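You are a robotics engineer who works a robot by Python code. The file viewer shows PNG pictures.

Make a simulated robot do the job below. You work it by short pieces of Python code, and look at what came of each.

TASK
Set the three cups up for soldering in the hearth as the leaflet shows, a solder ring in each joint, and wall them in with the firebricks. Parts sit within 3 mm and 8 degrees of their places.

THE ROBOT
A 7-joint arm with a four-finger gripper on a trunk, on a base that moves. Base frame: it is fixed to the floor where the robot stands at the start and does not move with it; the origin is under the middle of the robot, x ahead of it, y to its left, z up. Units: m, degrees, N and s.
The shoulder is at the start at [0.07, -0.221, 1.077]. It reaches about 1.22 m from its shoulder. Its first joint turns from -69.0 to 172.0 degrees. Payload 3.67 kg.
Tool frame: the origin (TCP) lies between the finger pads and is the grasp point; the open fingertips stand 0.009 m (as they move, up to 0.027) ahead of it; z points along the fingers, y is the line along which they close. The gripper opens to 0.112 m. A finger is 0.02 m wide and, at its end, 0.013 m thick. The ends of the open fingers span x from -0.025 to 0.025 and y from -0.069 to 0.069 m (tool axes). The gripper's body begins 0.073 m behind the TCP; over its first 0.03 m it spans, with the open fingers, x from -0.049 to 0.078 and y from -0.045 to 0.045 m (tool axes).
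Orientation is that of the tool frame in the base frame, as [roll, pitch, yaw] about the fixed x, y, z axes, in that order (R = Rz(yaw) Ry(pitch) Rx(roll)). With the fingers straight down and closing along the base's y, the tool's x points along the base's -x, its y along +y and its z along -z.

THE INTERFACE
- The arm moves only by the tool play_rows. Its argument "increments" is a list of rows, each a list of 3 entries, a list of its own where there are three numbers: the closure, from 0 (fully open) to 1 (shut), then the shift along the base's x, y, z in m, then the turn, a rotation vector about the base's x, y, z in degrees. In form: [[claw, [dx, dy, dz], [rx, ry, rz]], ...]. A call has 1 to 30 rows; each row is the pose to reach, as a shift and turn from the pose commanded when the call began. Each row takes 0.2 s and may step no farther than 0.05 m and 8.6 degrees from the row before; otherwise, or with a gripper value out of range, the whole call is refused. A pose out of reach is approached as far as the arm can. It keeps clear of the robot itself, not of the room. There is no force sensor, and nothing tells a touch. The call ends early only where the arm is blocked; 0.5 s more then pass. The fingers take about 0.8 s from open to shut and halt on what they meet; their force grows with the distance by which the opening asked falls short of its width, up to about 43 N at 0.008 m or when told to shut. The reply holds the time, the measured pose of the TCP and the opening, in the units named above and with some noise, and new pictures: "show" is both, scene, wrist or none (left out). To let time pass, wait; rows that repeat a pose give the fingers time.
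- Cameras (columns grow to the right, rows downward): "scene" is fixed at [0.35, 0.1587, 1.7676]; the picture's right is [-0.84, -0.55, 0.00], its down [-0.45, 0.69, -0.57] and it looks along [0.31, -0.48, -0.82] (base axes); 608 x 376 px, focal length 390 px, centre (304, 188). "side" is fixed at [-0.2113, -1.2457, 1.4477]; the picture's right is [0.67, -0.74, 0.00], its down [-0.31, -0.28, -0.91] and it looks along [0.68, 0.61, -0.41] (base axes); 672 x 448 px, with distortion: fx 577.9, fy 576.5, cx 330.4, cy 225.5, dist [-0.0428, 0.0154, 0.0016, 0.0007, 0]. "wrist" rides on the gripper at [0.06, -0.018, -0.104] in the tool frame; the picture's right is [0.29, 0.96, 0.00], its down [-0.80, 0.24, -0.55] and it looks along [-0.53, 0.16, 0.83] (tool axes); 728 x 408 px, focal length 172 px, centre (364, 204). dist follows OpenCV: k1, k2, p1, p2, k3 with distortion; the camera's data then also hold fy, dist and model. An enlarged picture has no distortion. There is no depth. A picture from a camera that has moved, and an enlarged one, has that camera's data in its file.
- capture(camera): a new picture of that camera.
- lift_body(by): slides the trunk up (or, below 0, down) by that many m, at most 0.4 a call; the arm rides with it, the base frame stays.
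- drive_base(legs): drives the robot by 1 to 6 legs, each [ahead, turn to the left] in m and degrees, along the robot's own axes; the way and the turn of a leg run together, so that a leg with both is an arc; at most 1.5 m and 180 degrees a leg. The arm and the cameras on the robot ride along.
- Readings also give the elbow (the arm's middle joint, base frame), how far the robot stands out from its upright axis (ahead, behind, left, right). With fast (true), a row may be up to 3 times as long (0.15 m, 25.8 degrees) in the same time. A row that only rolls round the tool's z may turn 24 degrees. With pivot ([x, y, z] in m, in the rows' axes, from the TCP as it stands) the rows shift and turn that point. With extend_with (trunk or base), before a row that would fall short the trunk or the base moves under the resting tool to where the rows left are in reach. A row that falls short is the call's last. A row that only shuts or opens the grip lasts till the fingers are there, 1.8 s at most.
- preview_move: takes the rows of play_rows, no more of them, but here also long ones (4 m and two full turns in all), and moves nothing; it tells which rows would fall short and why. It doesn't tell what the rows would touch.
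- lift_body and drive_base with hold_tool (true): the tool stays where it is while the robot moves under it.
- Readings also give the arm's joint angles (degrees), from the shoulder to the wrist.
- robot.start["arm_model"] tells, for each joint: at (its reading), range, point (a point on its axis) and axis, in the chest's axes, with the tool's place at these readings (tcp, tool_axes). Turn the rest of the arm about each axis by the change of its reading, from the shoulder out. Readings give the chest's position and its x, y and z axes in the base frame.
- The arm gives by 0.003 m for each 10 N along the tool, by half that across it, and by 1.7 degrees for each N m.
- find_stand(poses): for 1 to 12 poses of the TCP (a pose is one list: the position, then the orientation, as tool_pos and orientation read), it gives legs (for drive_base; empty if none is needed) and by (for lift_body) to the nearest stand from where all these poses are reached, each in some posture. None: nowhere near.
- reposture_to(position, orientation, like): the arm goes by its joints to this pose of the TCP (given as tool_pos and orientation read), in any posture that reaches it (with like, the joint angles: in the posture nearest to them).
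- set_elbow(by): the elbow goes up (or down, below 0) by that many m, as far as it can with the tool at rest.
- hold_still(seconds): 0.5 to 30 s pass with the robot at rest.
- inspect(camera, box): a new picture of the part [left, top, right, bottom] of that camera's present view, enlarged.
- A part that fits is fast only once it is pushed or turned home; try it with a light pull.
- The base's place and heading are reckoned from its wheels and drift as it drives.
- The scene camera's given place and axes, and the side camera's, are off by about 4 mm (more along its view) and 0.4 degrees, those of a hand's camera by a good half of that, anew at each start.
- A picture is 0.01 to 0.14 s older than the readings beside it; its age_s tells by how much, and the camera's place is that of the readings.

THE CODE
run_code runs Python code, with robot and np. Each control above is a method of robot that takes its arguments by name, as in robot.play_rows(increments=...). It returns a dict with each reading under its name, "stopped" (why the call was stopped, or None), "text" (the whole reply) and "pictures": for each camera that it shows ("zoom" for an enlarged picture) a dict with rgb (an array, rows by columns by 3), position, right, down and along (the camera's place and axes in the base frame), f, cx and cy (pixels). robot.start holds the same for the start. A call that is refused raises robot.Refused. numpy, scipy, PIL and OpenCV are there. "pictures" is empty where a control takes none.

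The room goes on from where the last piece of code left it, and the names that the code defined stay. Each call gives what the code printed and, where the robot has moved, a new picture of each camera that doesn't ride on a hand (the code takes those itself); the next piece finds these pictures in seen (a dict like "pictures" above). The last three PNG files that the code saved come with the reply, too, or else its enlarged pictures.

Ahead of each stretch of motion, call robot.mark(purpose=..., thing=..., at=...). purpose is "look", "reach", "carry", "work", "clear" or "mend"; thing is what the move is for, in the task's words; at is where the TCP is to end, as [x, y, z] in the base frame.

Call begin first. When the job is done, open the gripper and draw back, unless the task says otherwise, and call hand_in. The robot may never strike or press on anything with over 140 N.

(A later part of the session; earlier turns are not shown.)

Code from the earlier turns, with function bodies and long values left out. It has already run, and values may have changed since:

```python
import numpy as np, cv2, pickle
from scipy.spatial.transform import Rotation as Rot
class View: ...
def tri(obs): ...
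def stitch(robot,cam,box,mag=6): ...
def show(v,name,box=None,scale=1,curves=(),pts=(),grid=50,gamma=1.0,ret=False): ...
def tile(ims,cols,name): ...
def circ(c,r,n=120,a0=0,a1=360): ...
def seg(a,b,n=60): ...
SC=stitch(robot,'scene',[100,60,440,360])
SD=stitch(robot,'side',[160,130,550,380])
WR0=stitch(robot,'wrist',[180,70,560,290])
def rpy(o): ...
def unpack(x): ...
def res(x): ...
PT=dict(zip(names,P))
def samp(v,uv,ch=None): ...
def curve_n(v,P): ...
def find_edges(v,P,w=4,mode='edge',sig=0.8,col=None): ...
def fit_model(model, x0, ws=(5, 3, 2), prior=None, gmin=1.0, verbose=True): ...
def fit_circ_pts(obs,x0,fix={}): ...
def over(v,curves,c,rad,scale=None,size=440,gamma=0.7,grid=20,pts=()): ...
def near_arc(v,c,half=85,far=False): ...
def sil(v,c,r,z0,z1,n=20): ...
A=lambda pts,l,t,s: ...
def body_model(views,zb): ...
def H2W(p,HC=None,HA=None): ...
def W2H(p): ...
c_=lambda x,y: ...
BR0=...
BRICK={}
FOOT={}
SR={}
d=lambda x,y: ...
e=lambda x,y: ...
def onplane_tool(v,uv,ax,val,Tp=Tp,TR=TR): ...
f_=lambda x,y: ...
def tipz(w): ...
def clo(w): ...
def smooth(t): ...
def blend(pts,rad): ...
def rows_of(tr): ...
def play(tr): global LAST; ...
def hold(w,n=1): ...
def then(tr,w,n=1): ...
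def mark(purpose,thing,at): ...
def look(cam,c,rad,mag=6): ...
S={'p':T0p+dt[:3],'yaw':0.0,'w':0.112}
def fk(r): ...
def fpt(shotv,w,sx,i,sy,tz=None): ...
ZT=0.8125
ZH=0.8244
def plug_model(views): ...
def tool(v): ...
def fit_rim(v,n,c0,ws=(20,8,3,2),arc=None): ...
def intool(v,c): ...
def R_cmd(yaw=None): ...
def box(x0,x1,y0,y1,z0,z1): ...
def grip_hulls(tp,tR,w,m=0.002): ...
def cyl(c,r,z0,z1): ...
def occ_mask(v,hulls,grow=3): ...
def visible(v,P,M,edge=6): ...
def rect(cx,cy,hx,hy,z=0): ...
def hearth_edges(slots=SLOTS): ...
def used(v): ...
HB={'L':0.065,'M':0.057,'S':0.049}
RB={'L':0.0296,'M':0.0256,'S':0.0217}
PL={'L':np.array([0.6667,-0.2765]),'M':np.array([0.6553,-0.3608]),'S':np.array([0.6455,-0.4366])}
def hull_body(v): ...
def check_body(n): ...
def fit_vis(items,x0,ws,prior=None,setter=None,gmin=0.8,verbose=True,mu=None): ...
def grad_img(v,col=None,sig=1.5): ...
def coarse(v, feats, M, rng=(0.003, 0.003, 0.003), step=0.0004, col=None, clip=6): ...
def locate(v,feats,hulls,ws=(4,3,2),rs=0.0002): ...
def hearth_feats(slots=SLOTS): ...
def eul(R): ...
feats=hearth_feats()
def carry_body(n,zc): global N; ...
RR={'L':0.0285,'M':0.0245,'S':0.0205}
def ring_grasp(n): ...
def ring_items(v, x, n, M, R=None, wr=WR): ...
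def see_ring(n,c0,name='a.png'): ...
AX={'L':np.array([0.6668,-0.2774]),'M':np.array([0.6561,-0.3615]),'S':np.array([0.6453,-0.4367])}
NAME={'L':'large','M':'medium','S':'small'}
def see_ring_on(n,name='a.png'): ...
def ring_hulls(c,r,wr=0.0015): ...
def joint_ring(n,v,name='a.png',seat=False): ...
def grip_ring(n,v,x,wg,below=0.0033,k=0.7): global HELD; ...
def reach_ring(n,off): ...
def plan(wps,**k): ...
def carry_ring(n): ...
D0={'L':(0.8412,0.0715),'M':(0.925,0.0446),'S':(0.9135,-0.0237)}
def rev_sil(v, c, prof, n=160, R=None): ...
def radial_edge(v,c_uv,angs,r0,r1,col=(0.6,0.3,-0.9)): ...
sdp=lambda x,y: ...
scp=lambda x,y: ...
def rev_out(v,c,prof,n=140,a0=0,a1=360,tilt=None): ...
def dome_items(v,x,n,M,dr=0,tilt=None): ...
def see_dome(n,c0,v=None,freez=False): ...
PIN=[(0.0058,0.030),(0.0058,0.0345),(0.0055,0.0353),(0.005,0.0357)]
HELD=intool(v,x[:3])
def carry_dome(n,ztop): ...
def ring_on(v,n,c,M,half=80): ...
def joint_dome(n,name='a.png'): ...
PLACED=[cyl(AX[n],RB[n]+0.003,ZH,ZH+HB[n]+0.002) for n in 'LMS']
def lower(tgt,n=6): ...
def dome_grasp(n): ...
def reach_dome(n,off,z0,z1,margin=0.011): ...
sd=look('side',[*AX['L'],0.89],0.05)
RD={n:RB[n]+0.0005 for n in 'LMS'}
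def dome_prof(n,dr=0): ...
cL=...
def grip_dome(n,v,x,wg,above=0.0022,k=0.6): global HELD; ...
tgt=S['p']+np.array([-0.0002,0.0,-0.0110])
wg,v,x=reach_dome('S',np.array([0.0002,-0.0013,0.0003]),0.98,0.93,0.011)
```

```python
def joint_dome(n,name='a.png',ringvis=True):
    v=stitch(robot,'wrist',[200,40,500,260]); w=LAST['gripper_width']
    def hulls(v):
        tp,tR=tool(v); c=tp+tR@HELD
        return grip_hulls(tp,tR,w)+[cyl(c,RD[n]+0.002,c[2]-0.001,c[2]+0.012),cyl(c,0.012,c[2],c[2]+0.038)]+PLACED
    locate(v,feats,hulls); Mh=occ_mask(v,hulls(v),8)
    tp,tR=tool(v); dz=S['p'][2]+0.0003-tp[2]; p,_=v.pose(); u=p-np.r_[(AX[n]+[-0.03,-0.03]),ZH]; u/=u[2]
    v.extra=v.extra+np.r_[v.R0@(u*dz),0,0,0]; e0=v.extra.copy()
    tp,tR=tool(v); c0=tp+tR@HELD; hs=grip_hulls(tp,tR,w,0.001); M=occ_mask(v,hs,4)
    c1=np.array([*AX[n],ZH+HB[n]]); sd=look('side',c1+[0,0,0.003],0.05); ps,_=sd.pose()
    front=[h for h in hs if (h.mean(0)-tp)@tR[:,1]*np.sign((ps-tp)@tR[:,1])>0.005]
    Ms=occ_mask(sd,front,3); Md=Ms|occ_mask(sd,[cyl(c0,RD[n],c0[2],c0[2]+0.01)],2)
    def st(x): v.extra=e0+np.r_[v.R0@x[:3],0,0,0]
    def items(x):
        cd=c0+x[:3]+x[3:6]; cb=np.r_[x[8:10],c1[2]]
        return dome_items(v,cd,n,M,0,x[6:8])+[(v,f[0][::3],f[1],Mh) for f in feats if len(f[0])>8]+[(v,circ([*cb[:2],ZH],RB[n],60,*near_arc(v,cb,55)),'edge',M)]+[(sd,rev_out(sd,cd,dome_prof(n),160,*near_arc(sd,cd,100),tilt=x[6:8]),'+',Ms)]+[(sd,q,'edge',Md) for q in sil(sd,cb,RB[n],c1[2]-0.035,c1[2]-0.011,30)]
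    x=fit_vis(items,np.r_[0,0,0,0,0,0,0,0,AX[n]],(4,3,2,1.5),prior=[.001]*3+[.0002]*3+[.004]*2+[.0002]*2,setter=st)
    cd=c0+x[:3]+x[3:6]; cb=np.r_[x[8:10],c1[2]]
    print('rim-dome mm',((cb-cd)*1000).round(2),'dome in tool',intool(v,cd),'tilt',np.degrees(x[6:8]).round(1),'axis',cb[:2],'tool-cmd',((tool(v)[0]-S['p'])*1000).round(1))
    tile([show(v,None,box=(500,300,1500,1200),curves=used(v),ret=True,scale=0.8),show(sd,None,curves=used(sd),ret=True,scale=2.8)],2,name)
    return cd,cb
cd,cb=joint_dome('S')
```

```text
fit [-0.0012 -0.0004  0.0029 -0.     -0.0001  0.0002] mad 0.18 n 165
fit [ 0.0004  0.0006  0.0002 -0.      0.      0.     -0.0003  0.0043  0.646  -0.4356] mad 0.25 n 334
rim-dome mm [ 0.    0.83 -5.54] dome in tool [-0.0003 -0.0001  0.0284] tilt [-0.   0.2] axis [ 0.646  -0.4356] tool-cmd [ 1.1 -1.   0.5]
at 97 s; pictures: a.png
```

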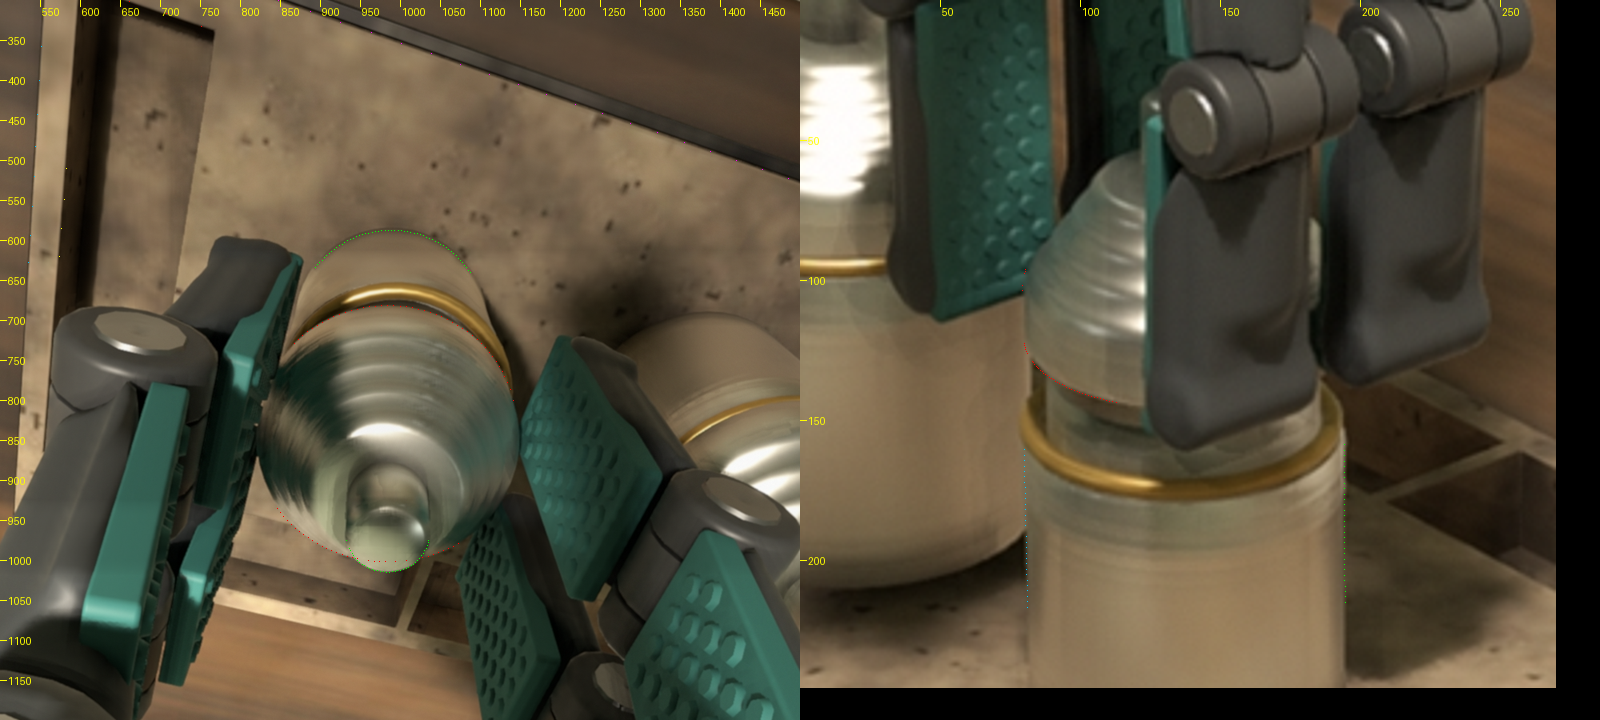

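```python
tgt=S['p']+np.array([0.0002,0.0004,-0.0110])
mark('carry','small cup dome',tgt)
lower(tgt,5)
cd,cb=joint_dome('S')
```

```text
t 98.4 rows 5 cmd [ 0.645  -0.4348  0.8958] yaw -7.5 w 0.0377 | meas-cmd mm [ 1.2 -1.1  0.6] [-179.9, -0.2, 172.3] w 0.0425 J [151.6, 22.9, -8.9, 112.6, -25.9, -37.7, 9.5]
fit [-0.0018  0.0002  0.0013  0.      0.0001 -0.0002] mad 0.11 n 160
fit [ 0.0004  0.0002  0.0002  0.      0.0001 -0.0001  0.0013  0.0073  0.6455 -0.4362] mad 0.20 n 305
rim-dome mm [-0.32 -0.3   5.62] dome in tool [-0.0003 -0.      0.0285] tilt [0.1 0.4] axis [ 0.6455 -0.4362] tool-cmd [ 0.7 -0.9  0.5]
at 98 s; pictures: scene, side, a.png
```

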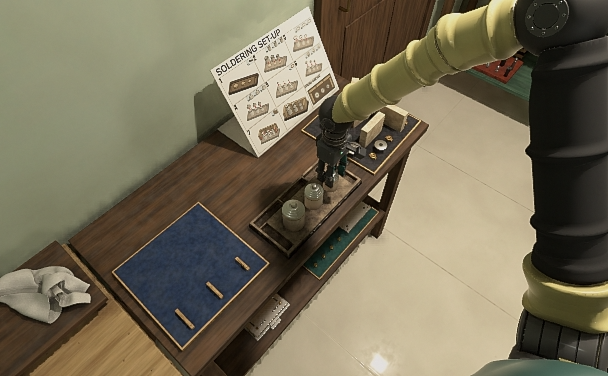

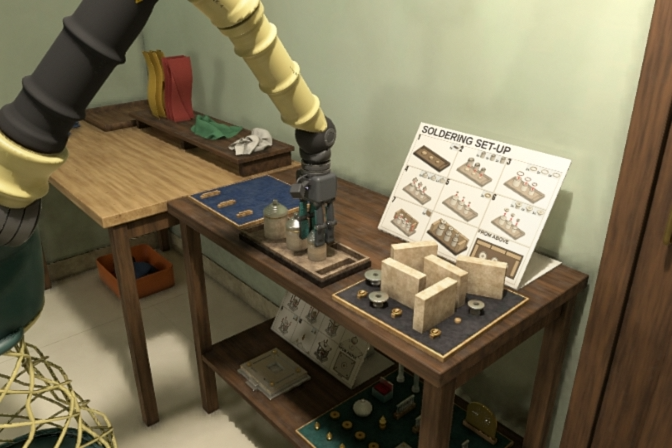

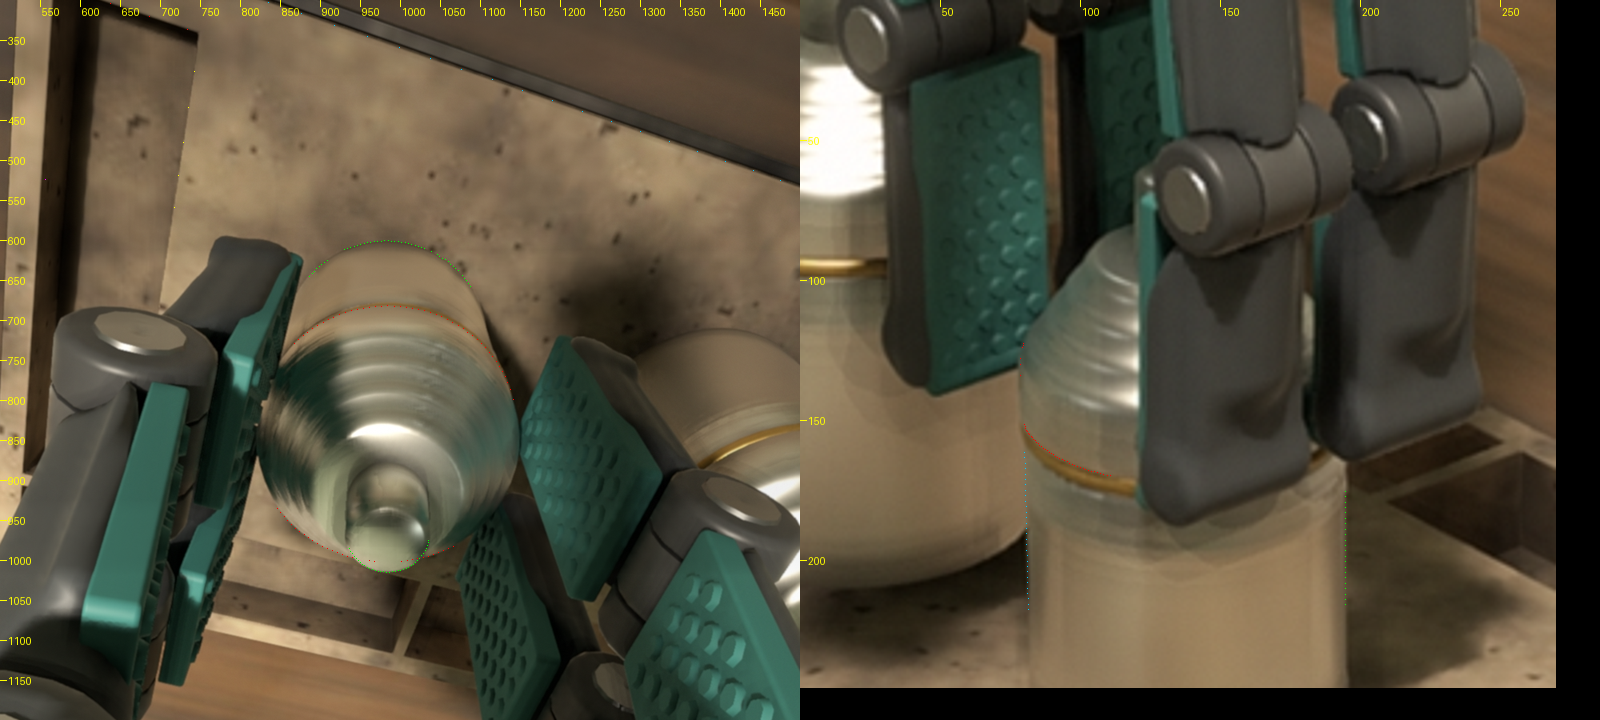

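```python
scG=stitch(robot,'scene',[335,85,425,175]); 
BL,BT,BH=0.0985,0.0225,0.075
def brick_edges(v,x,L=None,T=None,H=None,tilt=None):
    # x: cx,cy,ztop,angle(rad). outline edges and the top's edges
    L=BL if L is None else L; T=BT if T is None else T; H=BH if H is None else H
    Rm=Rot.from_euler('z',x[3]).as_matrix()
    if tilt is not None: Rm=Rot.from_rotvec([tilt[0],tilt[1],0]).as_matrix()@Rm
    c=np.array(x[:3]); p=(v.pose()[0]-c)@Rm
    vis={('x',1):p[0]>L/2,('x',-1):p[0]<-L/2,('y',1):p[1]>T/2,('y',-1):p[1]<-T/2}
    out=[]; W=lambda q:c+q@Rm.T
    cs=[(-1,-1),(1,-1),(1,1),(-1,1)]; fs=[('y',-1),('x',1),('y',1),('x',-1)]
    for i in range(4):
        a=np.array([cs[i][0]*L/2,cs[i][1]*T/2,0]); b=np.array([cs[(i+1)%4][0]*L/2,cs[(i+1)%4][1]*T/2,0]); n=30 if i%2==0 else 10
        out.append(('top' if not vis[fs[i]] else 'crease',W(seg(a,b,n)[1:-1])))
        if vis[fs[i]]: out.append(('bot',W(seg(a-[0,0,H],b-[0,0,H],n)[1:-1])))
        if vis[fs[i]]!=vis[fs[i-1]]: out.append(('vert',W(seg(a,a-[0,0,H],24)[1:-1])))
    return out
def brick_hull(x,m=0.0): 
    return np.array(x[:3])+box(-BL/2-m,BL/2+m,-BT/2-m,BT/2+m,-BH,m)@Rot.from_euler('z',x[3]).as_matrix().T
BK={}
for n,L in BR0.items():
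    Ps=[]
    for a,d_ in L: Ps.append(tri([(SC,a),(SD,d_)])[0] if a is not None else SD.onz(d_,Ps[0][2]))
    BK[n]=np.r_[np.mean(Ps,0),np.radians(BRICK[n][3])]
cvs={}
for n in BK:
    Ms={}
    for v in (SC,SD):
        p=v.pose()[0]; hs=[brick_hull(BK[k],0.001) for k in BK if k!=n and np.linalg.norm(BK[k][:2]-p[:2])<np.linalg.norm(BK[n][:2]-p[:2])]
        if v is SC: hs+=grip_hulls(*tool(WR0),0.112)
        Ms[v]=occ_mask(v,hs,3)
    y=fit_vis(lambda x:[(v,e,'edge',Ms[v]) for v in (SC,SD) for k,e in brick_edges(v,x[:4],x[4],x[5],x[2]-ZT) if k!='crease'],np.r_[BK[n],BL,BT],(3,2,1.5)); BK[n]=y[:4]; print(n,np.degrees(y[3]))
for n,y in FOOT.items():
    def m(x):
        o=[(v,circ(x[:3],x[4],60),'edge') for v in (SC,SD)]
        o.append((SD,circ(x[:3],x[3],60,*near_arc(SD,x,80,True)),'edge'))
        if n!='S': o.append((SC,circ(x[:3],x[3],60,*near_arc(SC,x,85,True)),'edge'))
        return o
    FOOT[n]=fit_model(m,y+[0.001,0,-0.0002,0,0],ws=(3,2))
for n in SR:
    vs=[SD,scG]+([WR0] if n=='1' else [])
    SR[n]=fit_model(lambda x:[(v,circ(x[:3],x[3]+s*x[4],80),'edge',(1,0.5,-1)) for v in vs for s in (1,-1) if (v is not SD)]+[(SD,circ(x[:3],x[3],80),'ridge',(1,0.5,-1),2.5)],np.r_[SR[n][:3]+[0.001,0,-0.0003],0.0082,0.0015],ws=(3,2,1.5),gmin=0.3)
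show(scG,'a.png',scale=2.4,curves=[circ(y[:3],y[3]) for y in SR.values()]+[e for n in BK for k,e in brick_edges(scG,BK[n])],gamma=0.6)
```

```text
fit [ 0.7415 -0.6356  0.8879 -0.62    0.0989  0.0229] mad 0.02 n 167
A -35.52121218678213
fit [ 0.6398 -0.6788  0.8878  1.4602  0.0988  0.0229] mad 0.20 n 183
B 83.66298669587266
fit [ 0.707  -0.735   0.8878  1.3653  0.0988  0.0227] mad 0.20 n 190
C 78.22335084706295
fit [ 0.7684 -0.7818  0.8879 -1.2282  0.0983  0.0232] mad 0.25 n 184
D -70.37143106286997
fit [ 0.6171 -0.7701  0.8877 -0.112   0.0979  0.0222] mad 0.28 n 152
E -6.414562379073742
fit [ 0.6576 -0.5965  0.834   0.0235  0.0065] mad 0.21 n 239
fit [ 0.5919 -0.6545  0.8341  0.0195  0.0065] mad 0.23 n 240
fit [ 0.6958 -0.8158  0.8341  0.0154  0.0065] mad 0.24 n 175
fit [ 0.5951 -0.6104  0.8227  0.0082  0.0012] mad 0.19 n 381
fit [ 0.5858 -0.7047  0.8228  0.0082  0.001 ] mad 0.08 n 235
fit [ 0.5763 -0.7991  0.823   0.0082  0.0008] mad 0.19 n 207
at 98 s; pictures: a.png
```

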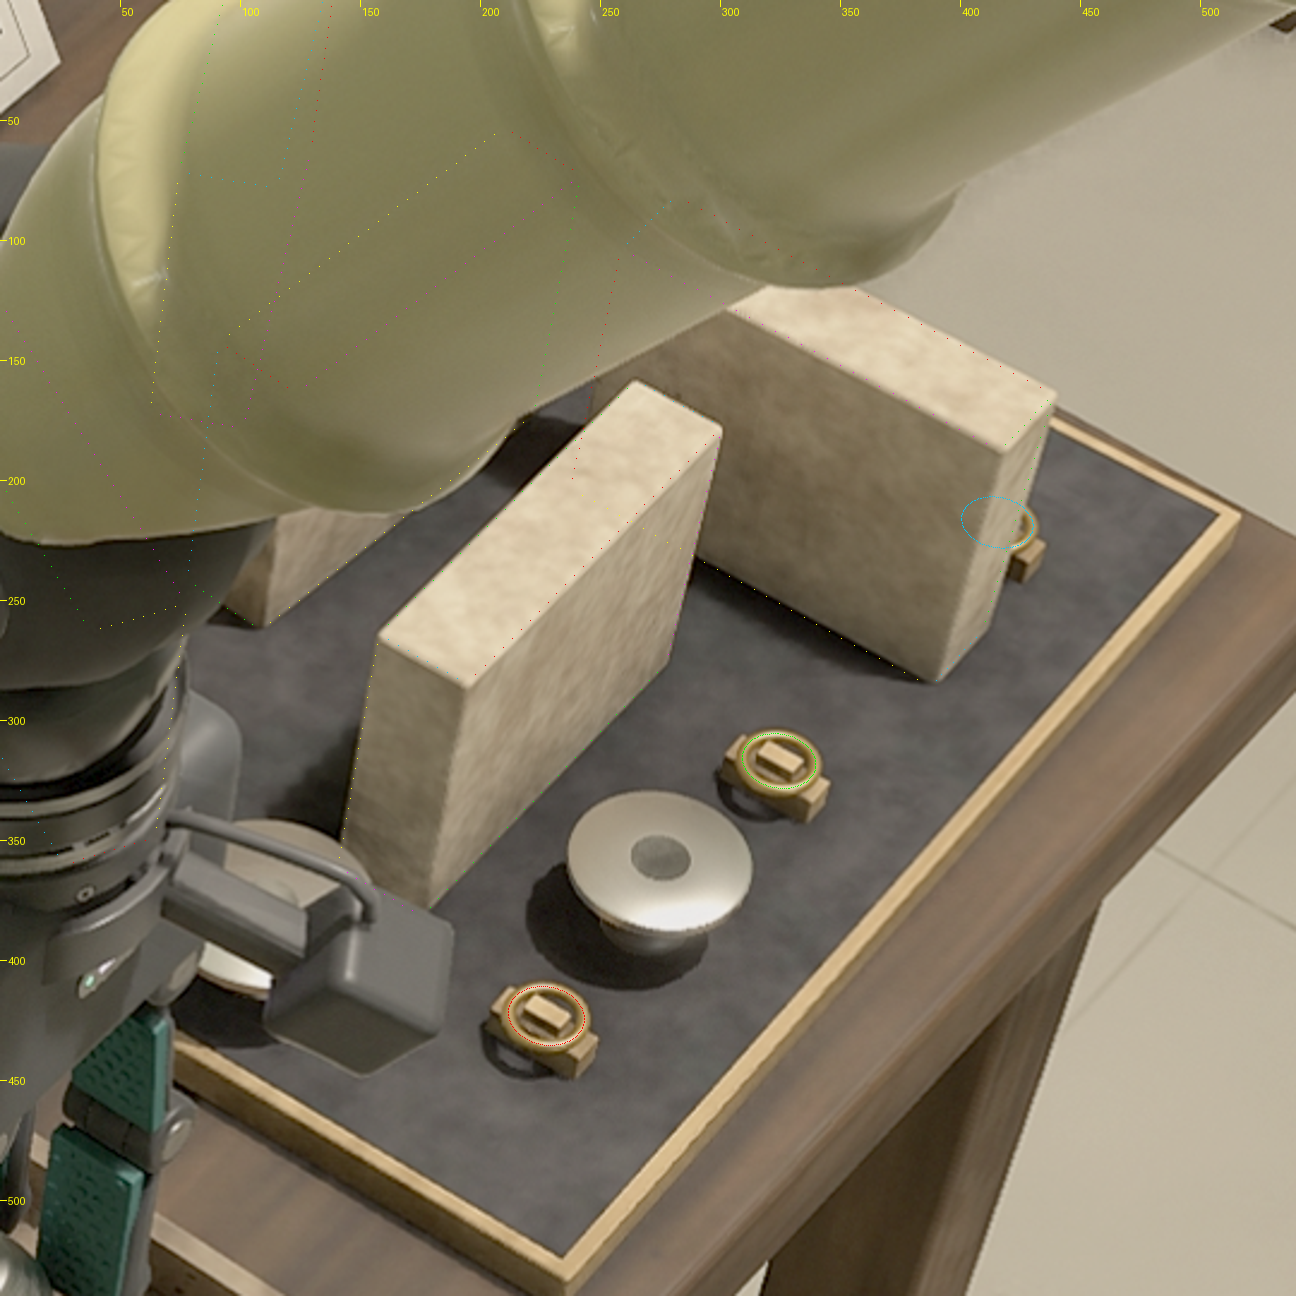

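```python
Ms={SD:occ_mask(SD,[],1),scG:occ_mask(scG,[brick_hull(BK['B'],0.001)],3)}; Ms[scG][:150,:345]=True
BK['E']=fit_vis(lambda x:[(v,e,'edge',Ms[v]) for v in (scG,SD) for k,e in brick_edges(v,x[:4],x[4],x[5],x[2]-ZT) if k!='crease'],np.r_[BK['E'],BL,BT],(3,2,1.5))[:4]; print(np.degrees(BK['E'][3]))
BL,BT=0.0988,0.0228
SRP={'1':np.array([0.5951,-0.6104,0.8227]),'2':np.array([0.5858,-0.7047,0.8227]),'3':np.array([0.5763,-0.7991,0.8227])}
RS=0.0082
mark('clear','small cup dome',S['p']+[0,0,0.05])
play(hold(0.051,1))
PLACED[2]=cyl(AX['S'],0.025,ZH,ZH+0.064); PLACED.append(cyl(AX['S'],0.012,ZH,ZH+0.081))
off=np.array([0.0005,-0.0007,0.0002]); p0=S['p'].copy()
g=SRP['1']+[0,0,tipz(0.017)-0.003]
hov=np.r_[g[:2],0.839+tipz(0.021)]-off
mark('reach','first small solder ring',g)
play(plan([np.r_[p0[:2],0.96],np.r_[hov[:2],0.93],hov],yaw=-5,w=0.021,rad=[0.025,0.04],wspan=(0.3,0.75),v1=0.004))
def see_small(c0,v=None,tiltp=0.01):
    if v is None: v=stitch(robot,'wrist',[300,110,430,230])
    tp,tR=tool(v); M=occ_mask(v,grip_hulls(tp,tR,LAST['gripper_width'],0.0003),2)
    it=ring_items(v,c0,RS,M); d=coarse(v,[(q[1],q[2]) for q in it],M,col=(0.6,0.3,-0.9),clip=4)
    x=fit_vis(lambda x:ring_items(v,x,RS,M),np.r_[c0+d,0,0],(4,3,2),prior=[1,1,1,tiltp,tiltp])
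    print('ring in tool',intool(v,x[:3]),'tilt',np.degrees(x[3:]).round(1),'tips below centre %.4f'%(tipz(LAST['gripper_width'])-intool(v,x[:3])[2]),'tool-cmd',((tp-(x[:3]-c0)-S['p'])*1000).round(1))
    return v,x,used(v)
v,x,cv=see_small(SRP['1'])
sd=look('side',SRP['1']+[0,-0.01,0.025],0.05)
tile([show(v,None,curves=cv,ret=True,scale=1.0),show(sd,None,ret=True,scale=2)],2,'a.png')
```

```text
fit [ 0.6171 -0.7704  0.8885 -0.1052  0.1006  0.0213] mad 0.21 n 172
-6.028480887385004
t 99.0 rows 1 cmd [ 0.645  -0.4348  0.8958] yaw -7.5 w 0.0510 | meas-cmd mm [ 1.5 -1.5  0.2] [-180.0, -0.2, 172.3] w 0.0504 J [151.6, 23.0, -8.8, 112.5, -25.9, -37.8, 9.4]
t 102.2 rows 14 cmd [ 0.5946 -0.6097  0.8651] yaw -5.0 w 0.0210 | meas-cmd mm [ 2.5 -1.3  0.9] [-179.9, 0.1, 174.9] w 0.0206 J [155.3, 36.2, -20.7, 107.1, -33.8, -39.5, -3.7]
fit [ 0.5964 -0.6117  0.8181  0.0004 -0.0083] mad 0.18 n 174
ring in tool [-0.0009 -0.0004  0.0468] tilt [ 0.  -0.5] tips below centre -0.0206 tool-cmd [-0.4 -0.1  4.4]
at 102 s; pictures: scene, side, a.png
```

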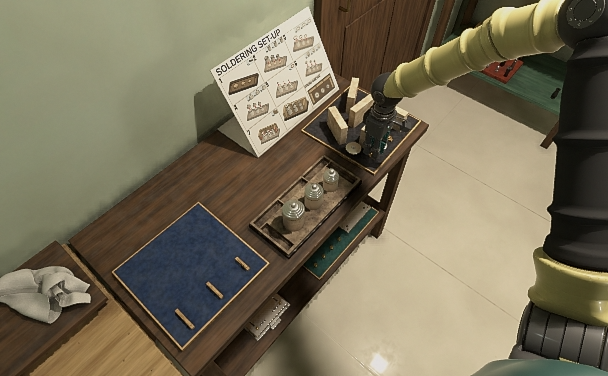

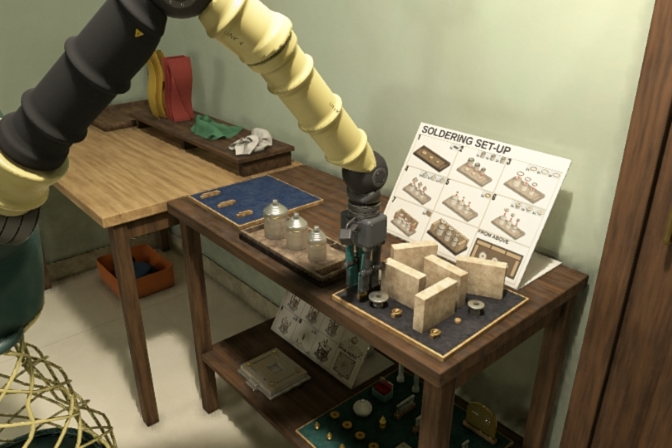

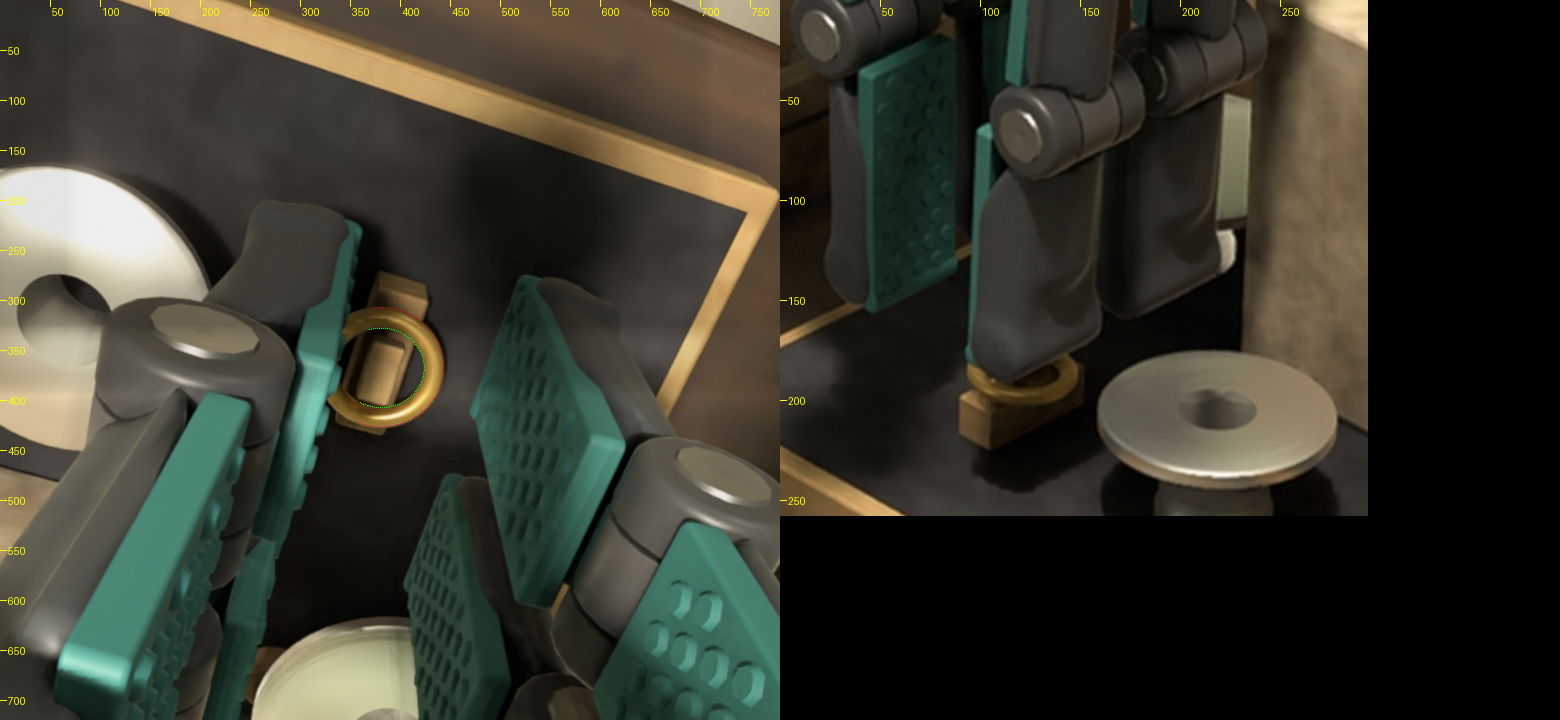

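```python
gFL,gFR,gBL=PT['greyFL'],PT['greyFR'],PT['greyBL']; gBR=gFR+gBL-gFL
def tray_feats():
    c=[gFR,gBR,gBL,gFL]; return [(seg(c[i],c[(i+1)%4],140)[2:-2],'-') for i in range(4)]
FOOTS=dict(FOOT); BKS=dict(BK)
def foot_feats(v,ns):
    o=[]
    for n in ns:
        y=FOOT[n]; o+=[(circ(y[:3],y[4],40),'-'),(circ(y[:3],y[3],80,*near_arc(v,y,75,True)),'+')]
    return o
def tray_hulls(v,skip=(),extra=()):
    tp,tR=tool(v); return grip_hulls(tp,tR,LAST['gripper_width'],0.001)+[brick_hull(BKS[k],0.002) for k in BKS if k not in skip]+list(extra)
def locate_tray(v,ns):
    locate(v,tray_feats()+foot_feats(v,ns),tray_hulls); tp,tR=tool(v); print('tool-cmd',((tp-S['p'])*1000).round(1),eul(tR)); return used(v)
v=stitch(robot,'wrist',[250,90,460,240]); cv=locate_tray(v,'M')
tp,tR=tool(v); M=occ_mask(v,grip_hulls(tp,tR,LAST['gripper_width'],0.0003),2)
x=fit_vis(lambda x:ring_items(v,np.r_[x[:2],0.8227],x[2],M,wr=x[3]),[*SRP['1'][:2],0.008,0.0015],(6,4,2)); cv+=used(v)
print(intool(v,np.r_[x[:2],0.8227]),'foot',intool(v,FOOT['M'][:3]))
show(v,'a.png',curves=cv)
```

```text
fit [ 0.0017  0.0005  0.0004 -0.      0.      0.    ] mad 0.01 n 118
tool-cmd [ 1.2  0.4 -0.1] [-179.89    0.13  174.98]
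fit [ 0.5948 -0.6103  0.008   0.0014] mad 0.24 n 173
[ 0.001  -0.001   0.0422] foot [-0.0001 -0.0454  0.0309]
at 102 s; pictures: a.png
```

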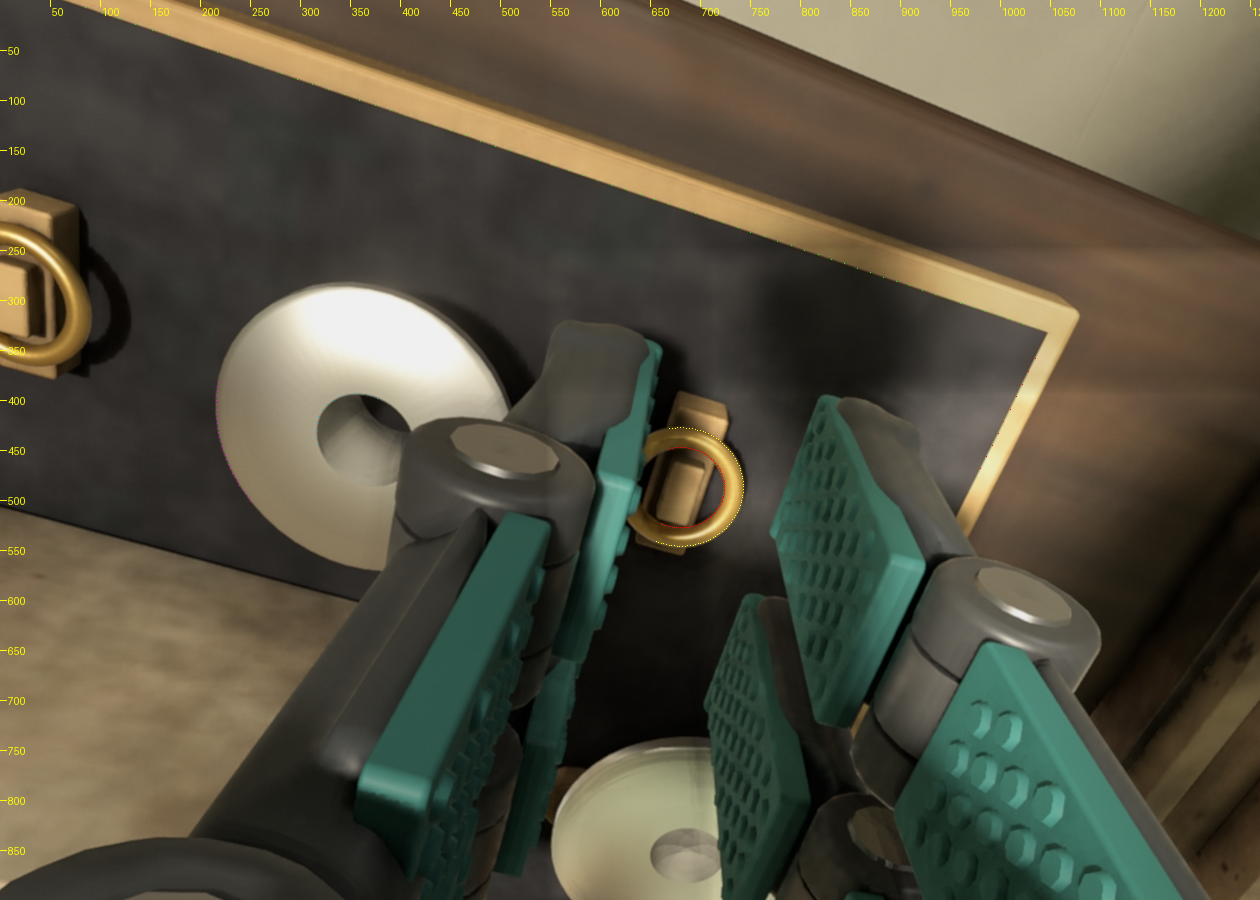

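```python
RS=0.0080; WR=0.00145
def ring_items(v,x,n,M,R=None,wr=None):
    wr=WR if wr is None else wr
    r=RR[n] if isinstance(n,str) else n
    a=np.linspace(0,2*np.pi,140); Rm=np.eye(3) if len(x)<5 else Rot.from_rotvec([x[3],x[4],0]).as_matrix()
    C=np.array(x[:3])+np.stack([np.cos(a),np.sin(a),0*a],-1)*r@Rm.T; T=np.stack([-np.sin(a),np.cos(a),0*a],-1)@Rm.T
    p,_=v.pose(); d=C-p; nn=np.cross(d,T); nn/=np.linalg.norm(nn,axis=1,keepdims=True)
    if ((C-x[:3])*nn).sum()<0: nn=-nn
    return [(v,C+wr*nn,'+',M,(0.6,0.3,-0.9)),(v,C-wr*nn,'-',M,(0.6,0.3,-0.9))]
SRP['1'][:2]=[0.5949,-0.6103]
tgt=S['p']+np.array([-0.0004,-0.0003,-0.0193])
mark('reach','first small solder ring',tgt)
lower(tgt,6)
v=stitch(robot,'wrist',[250,90,460,240]); cv=locate_tray(v,'M')
v,x,cv2_=see_small(SRP['1'],v)
sd=look('side',SRP['1']+[0,-0.01,0.015],0.04)
tile([show(v,None,box=(300,200,1000,800),curves=cv+cv2_,ret=True,scale=1.1),show(sd,None,ret=True,scale=2.6,gamma=0.7)],2,'a.png')
```

```text
t 104.2 rows 6 cmd [ 0.5942 -0.61    0.8458] yaw -5.0 w 0.0210 | meas-cmd mm [ 2.5 -0.8  0.6] [-179.9, 0.1, 174.9] w 0.0206 J [153.7, 37.1, -20.1, 107.1, -35.0, -38.1, -2.8]
fit [-0.0006  0.0005  0.0015 -0.     -0.0001  0.0001] mad 0.23 n 112
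tool-cmd [2.  0.4 0.9] [179.9    0.23 175.08]
fit [ 0.5949 -0.6103  0.8223  0.0058 -0.0071] mad 0.20 n 187
ring in tool [ 0.0013 -0.0008  0.0244] tilt [ 0.3 -0.4] tips below centre 0.0019 tool-cmd [2.  0.4 1.3]
at 104 s; pictures: scene, side, a.png
```

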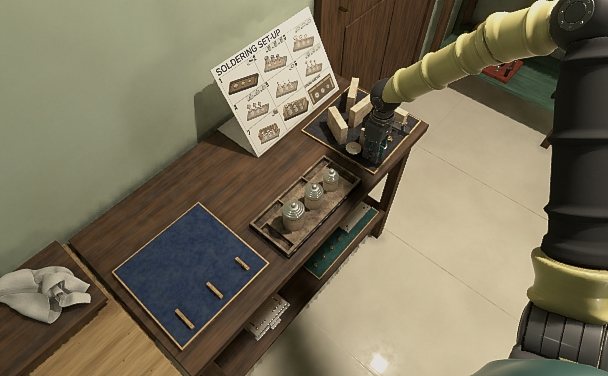

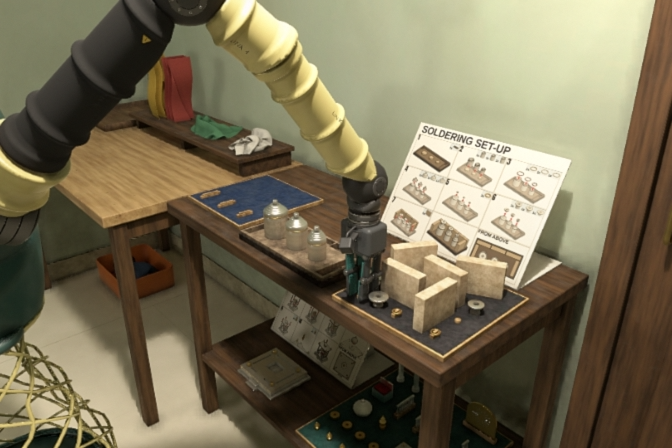

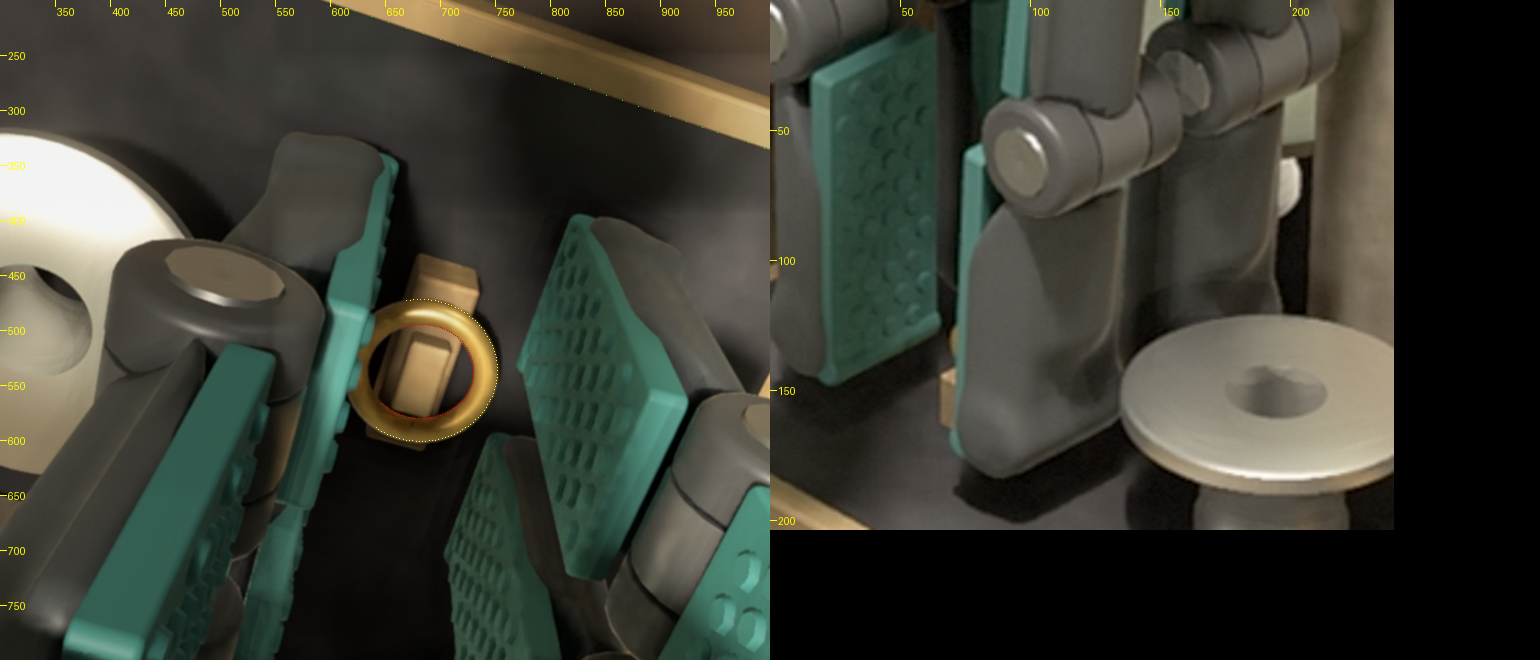

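```python
tgt=S['p']+np.array([-0.0011,-0.0005,-0.0010])
mark('reach','first small solder ring',tgt)
play([(tgt,S['yaw'],0.021),(tgt,S['yaw'],0.0125)])
v,x,cv=see_small(x[:3],tiltp=0.05); HELD=intool(v,x[:3])
sd=look('side',SRP['1']+[0,-0.01,0.015],0.04)
tile([show(v,None,box=(150,150,650,600),curves=cv,ret=True,scale=1.5),show(sd,None,ret=True,scale=2.6,gamma=0.7)],2,'a.png')
```

```text
t 105.2 rows 2 cmd [ 0.5931 -0.6105  0.8448] yaw -5.0 w 0.0125 | meas-cmd mm [ 2.6 -0.3  1.1] [180.0, 0.1, 174.9] w 0.0155 J [153.7, 37.2, -20.3, 107.2, -35.0, -38.0, -2.9]
fit [ 0.5935 -0.6107  0.8208 -0.0198 -0.0407] mad 0.25 n 108
ring in tool [-0.0003  0.0002  0.0254] tilt [-1.1 -2.3] tips below centre 0.0006 tool-cmd [1.4 0.  2.9]
at 105 s; pictures: scene, side, a.png
```

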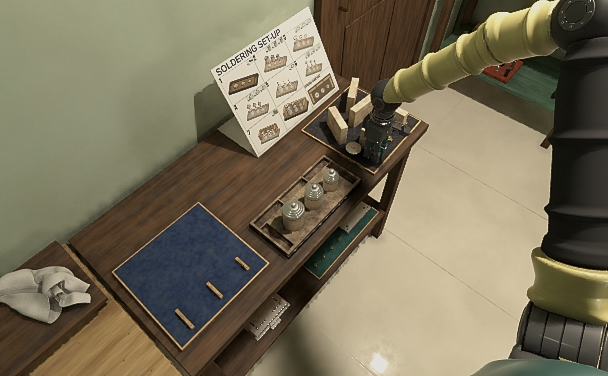

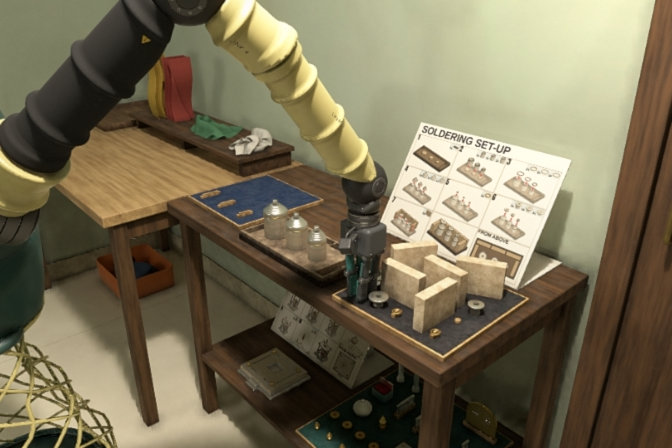

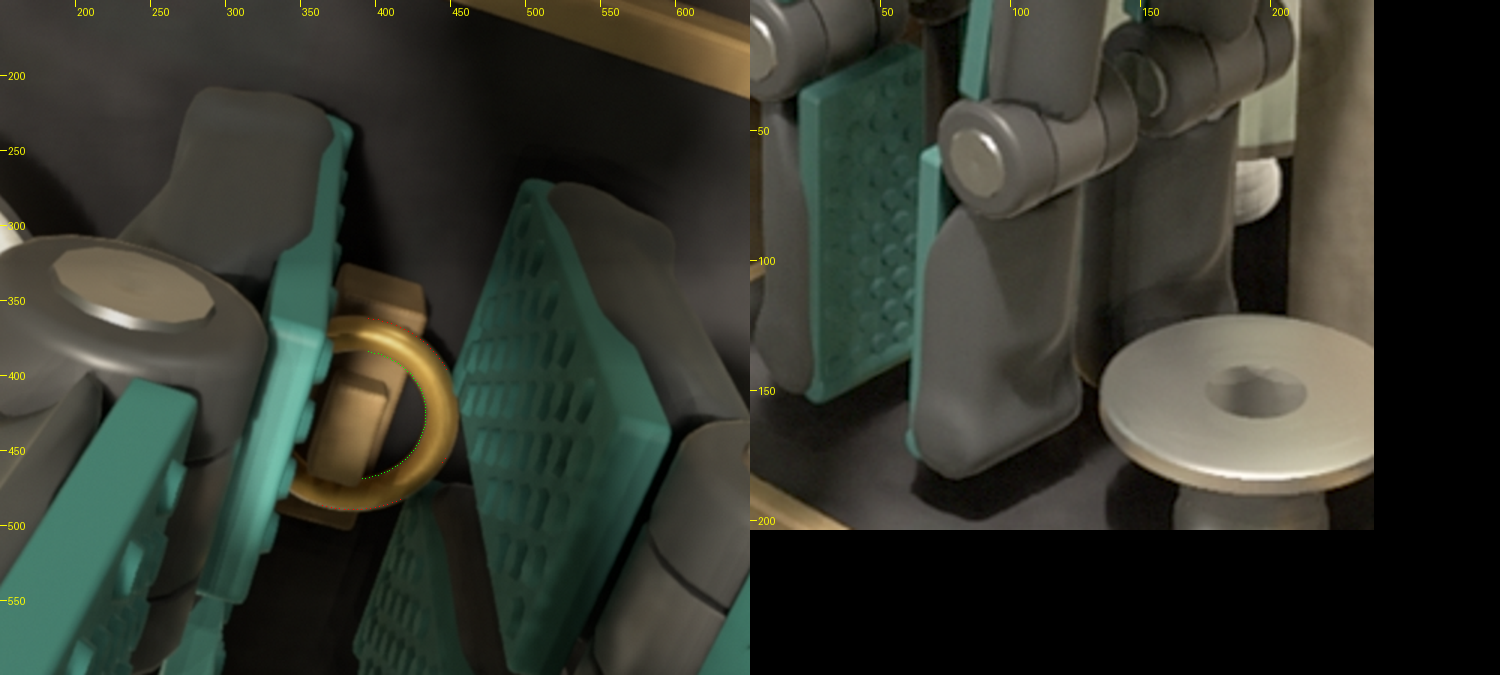

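```python
v=stitch(robot,'wrist',[230,70,480,240]); cv=locate_tray(v,'M')
tp,tR=tool(v); M=occ_mask(v,grip_hulls(tp,tR,LAST['gripper_width'],-0.0003),1)
x=fit_vis(lambda x:ring_items(v,np.r_[x[:2],0.8227,x[2:4]],RS,M),[*SRP['1'][:2],0,0],(6,4,2),prior=[1,1,0.03,0.03]); cv+=used(v)
print(intool(v,np.r_[x[:2],0.8227]),np.degrees(x[2:]),tipz(0.0155))
w=LAST['gripper_width']; fp=[tp+tR@np.array([sx*a,sy*(w/2+0.0007),tipz(w)-0.0011]) for sx in(1,-1) for a in (0.0246,0.0054) for sy in (1,-1)]
tile([show(v,None,box=(500,350,1100,850),curves=cv,pts=fp,ret=True,scale=1.3),show(sd,None,pts=fp,ret=True,scale=3,gamma=0.7)],2,'a.png')
```

```text
fit [ 0.0008  0.001   0.0011  0.      0.0001 -0.0002] mad 0.26 n 119
tool-cmd [1.3 0.7 1.1] [179.99   0.23 174.95]
fit [ 0.5939 -0.6099 -0.0281  0.0216] mad 0.19 n 114
[ 0.0006 -0.0002  0.0232] [-1.6083  1.2382] 0.025956232585576687
at 105 s; pictures: a.png
```

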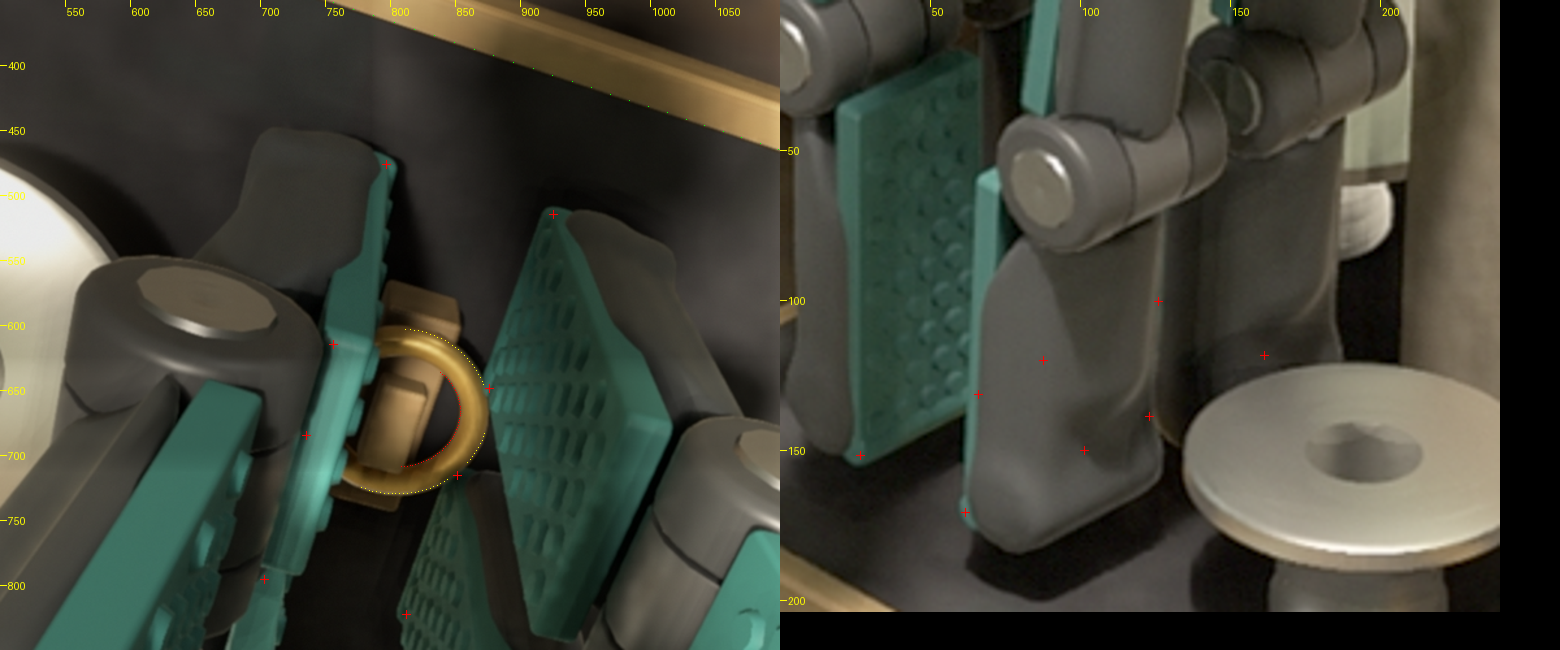

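```python
HELD=intool(v,np.r_[x[:2],0.8227])
cs=[[*AX[n],ZH+HB[n]+0.01] for n in 'LMS']
sdH=look('side',cs,0.04); scH=look('scene',cs,0.04)
PINP={}; cvd=[];cvs=[]
for n in 'LMS':
    zb=ZH+HB[n]-0.0055
    def m(x):
        o=[(sdH,rev_out(sdH,x,[(0.0058,0.027)]+PIN,60,*near_arc(sdH,x,92,True)),'edge',None)]+[(sdH,q,'edge',None) for q in sil(sdH,x,0.0058,x[2]+0.027,x[2]+0.034,12)]
        o+=[(scH,rev_out(scH,x,dome_prof(n),100,*near_arc(scH,x,75,True)),'edge',None)] if n=='L' else []
        o+=[(scH,q,'edge',None) for q in sil(scH,x,RD[n],x[2]+0.001,x[2]+0.008,12)]
        o+=[(scH,rev_out(scH,x,PIN,40,*near_arc(scH,x,85,True)),'edge',None)]
        return o
    y=fit_vis(m,[*AX[n],zb],(3,2,1.5)); PINP[n]=y; cvd+=used(sdH); cvs+=used(scH); print(n,'base rel neck top',y[2]-ZH-HB[n],'off plug',y[:2]-PL[n])
show(sdH,'a.png',scale=2.6,curves=cvd); show(scH,'b.png',scale=2.8,curves=cvs,gamma=0.7)
```

```text
fit [ 0.6673 -0.2772  0.8834] mad 0.28 n 242
L base rel neck top -0.005992992030753819 off plug [ 0.0006 -0.0007]
fit [ 0.6559 -0.3612  0.8756] mad 0.27 n 140
M base rel neck top -0.005790821747138693 off plug [ 0.0006 -0.0004]
fit [ 0.6457 -0.4356  0.8677] mad 0.23 n 148
S base rel neck top -0.0056872641995067835 off plug [0.0005 0.0012]
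at 105 s; pictures: a.png, b.png
```

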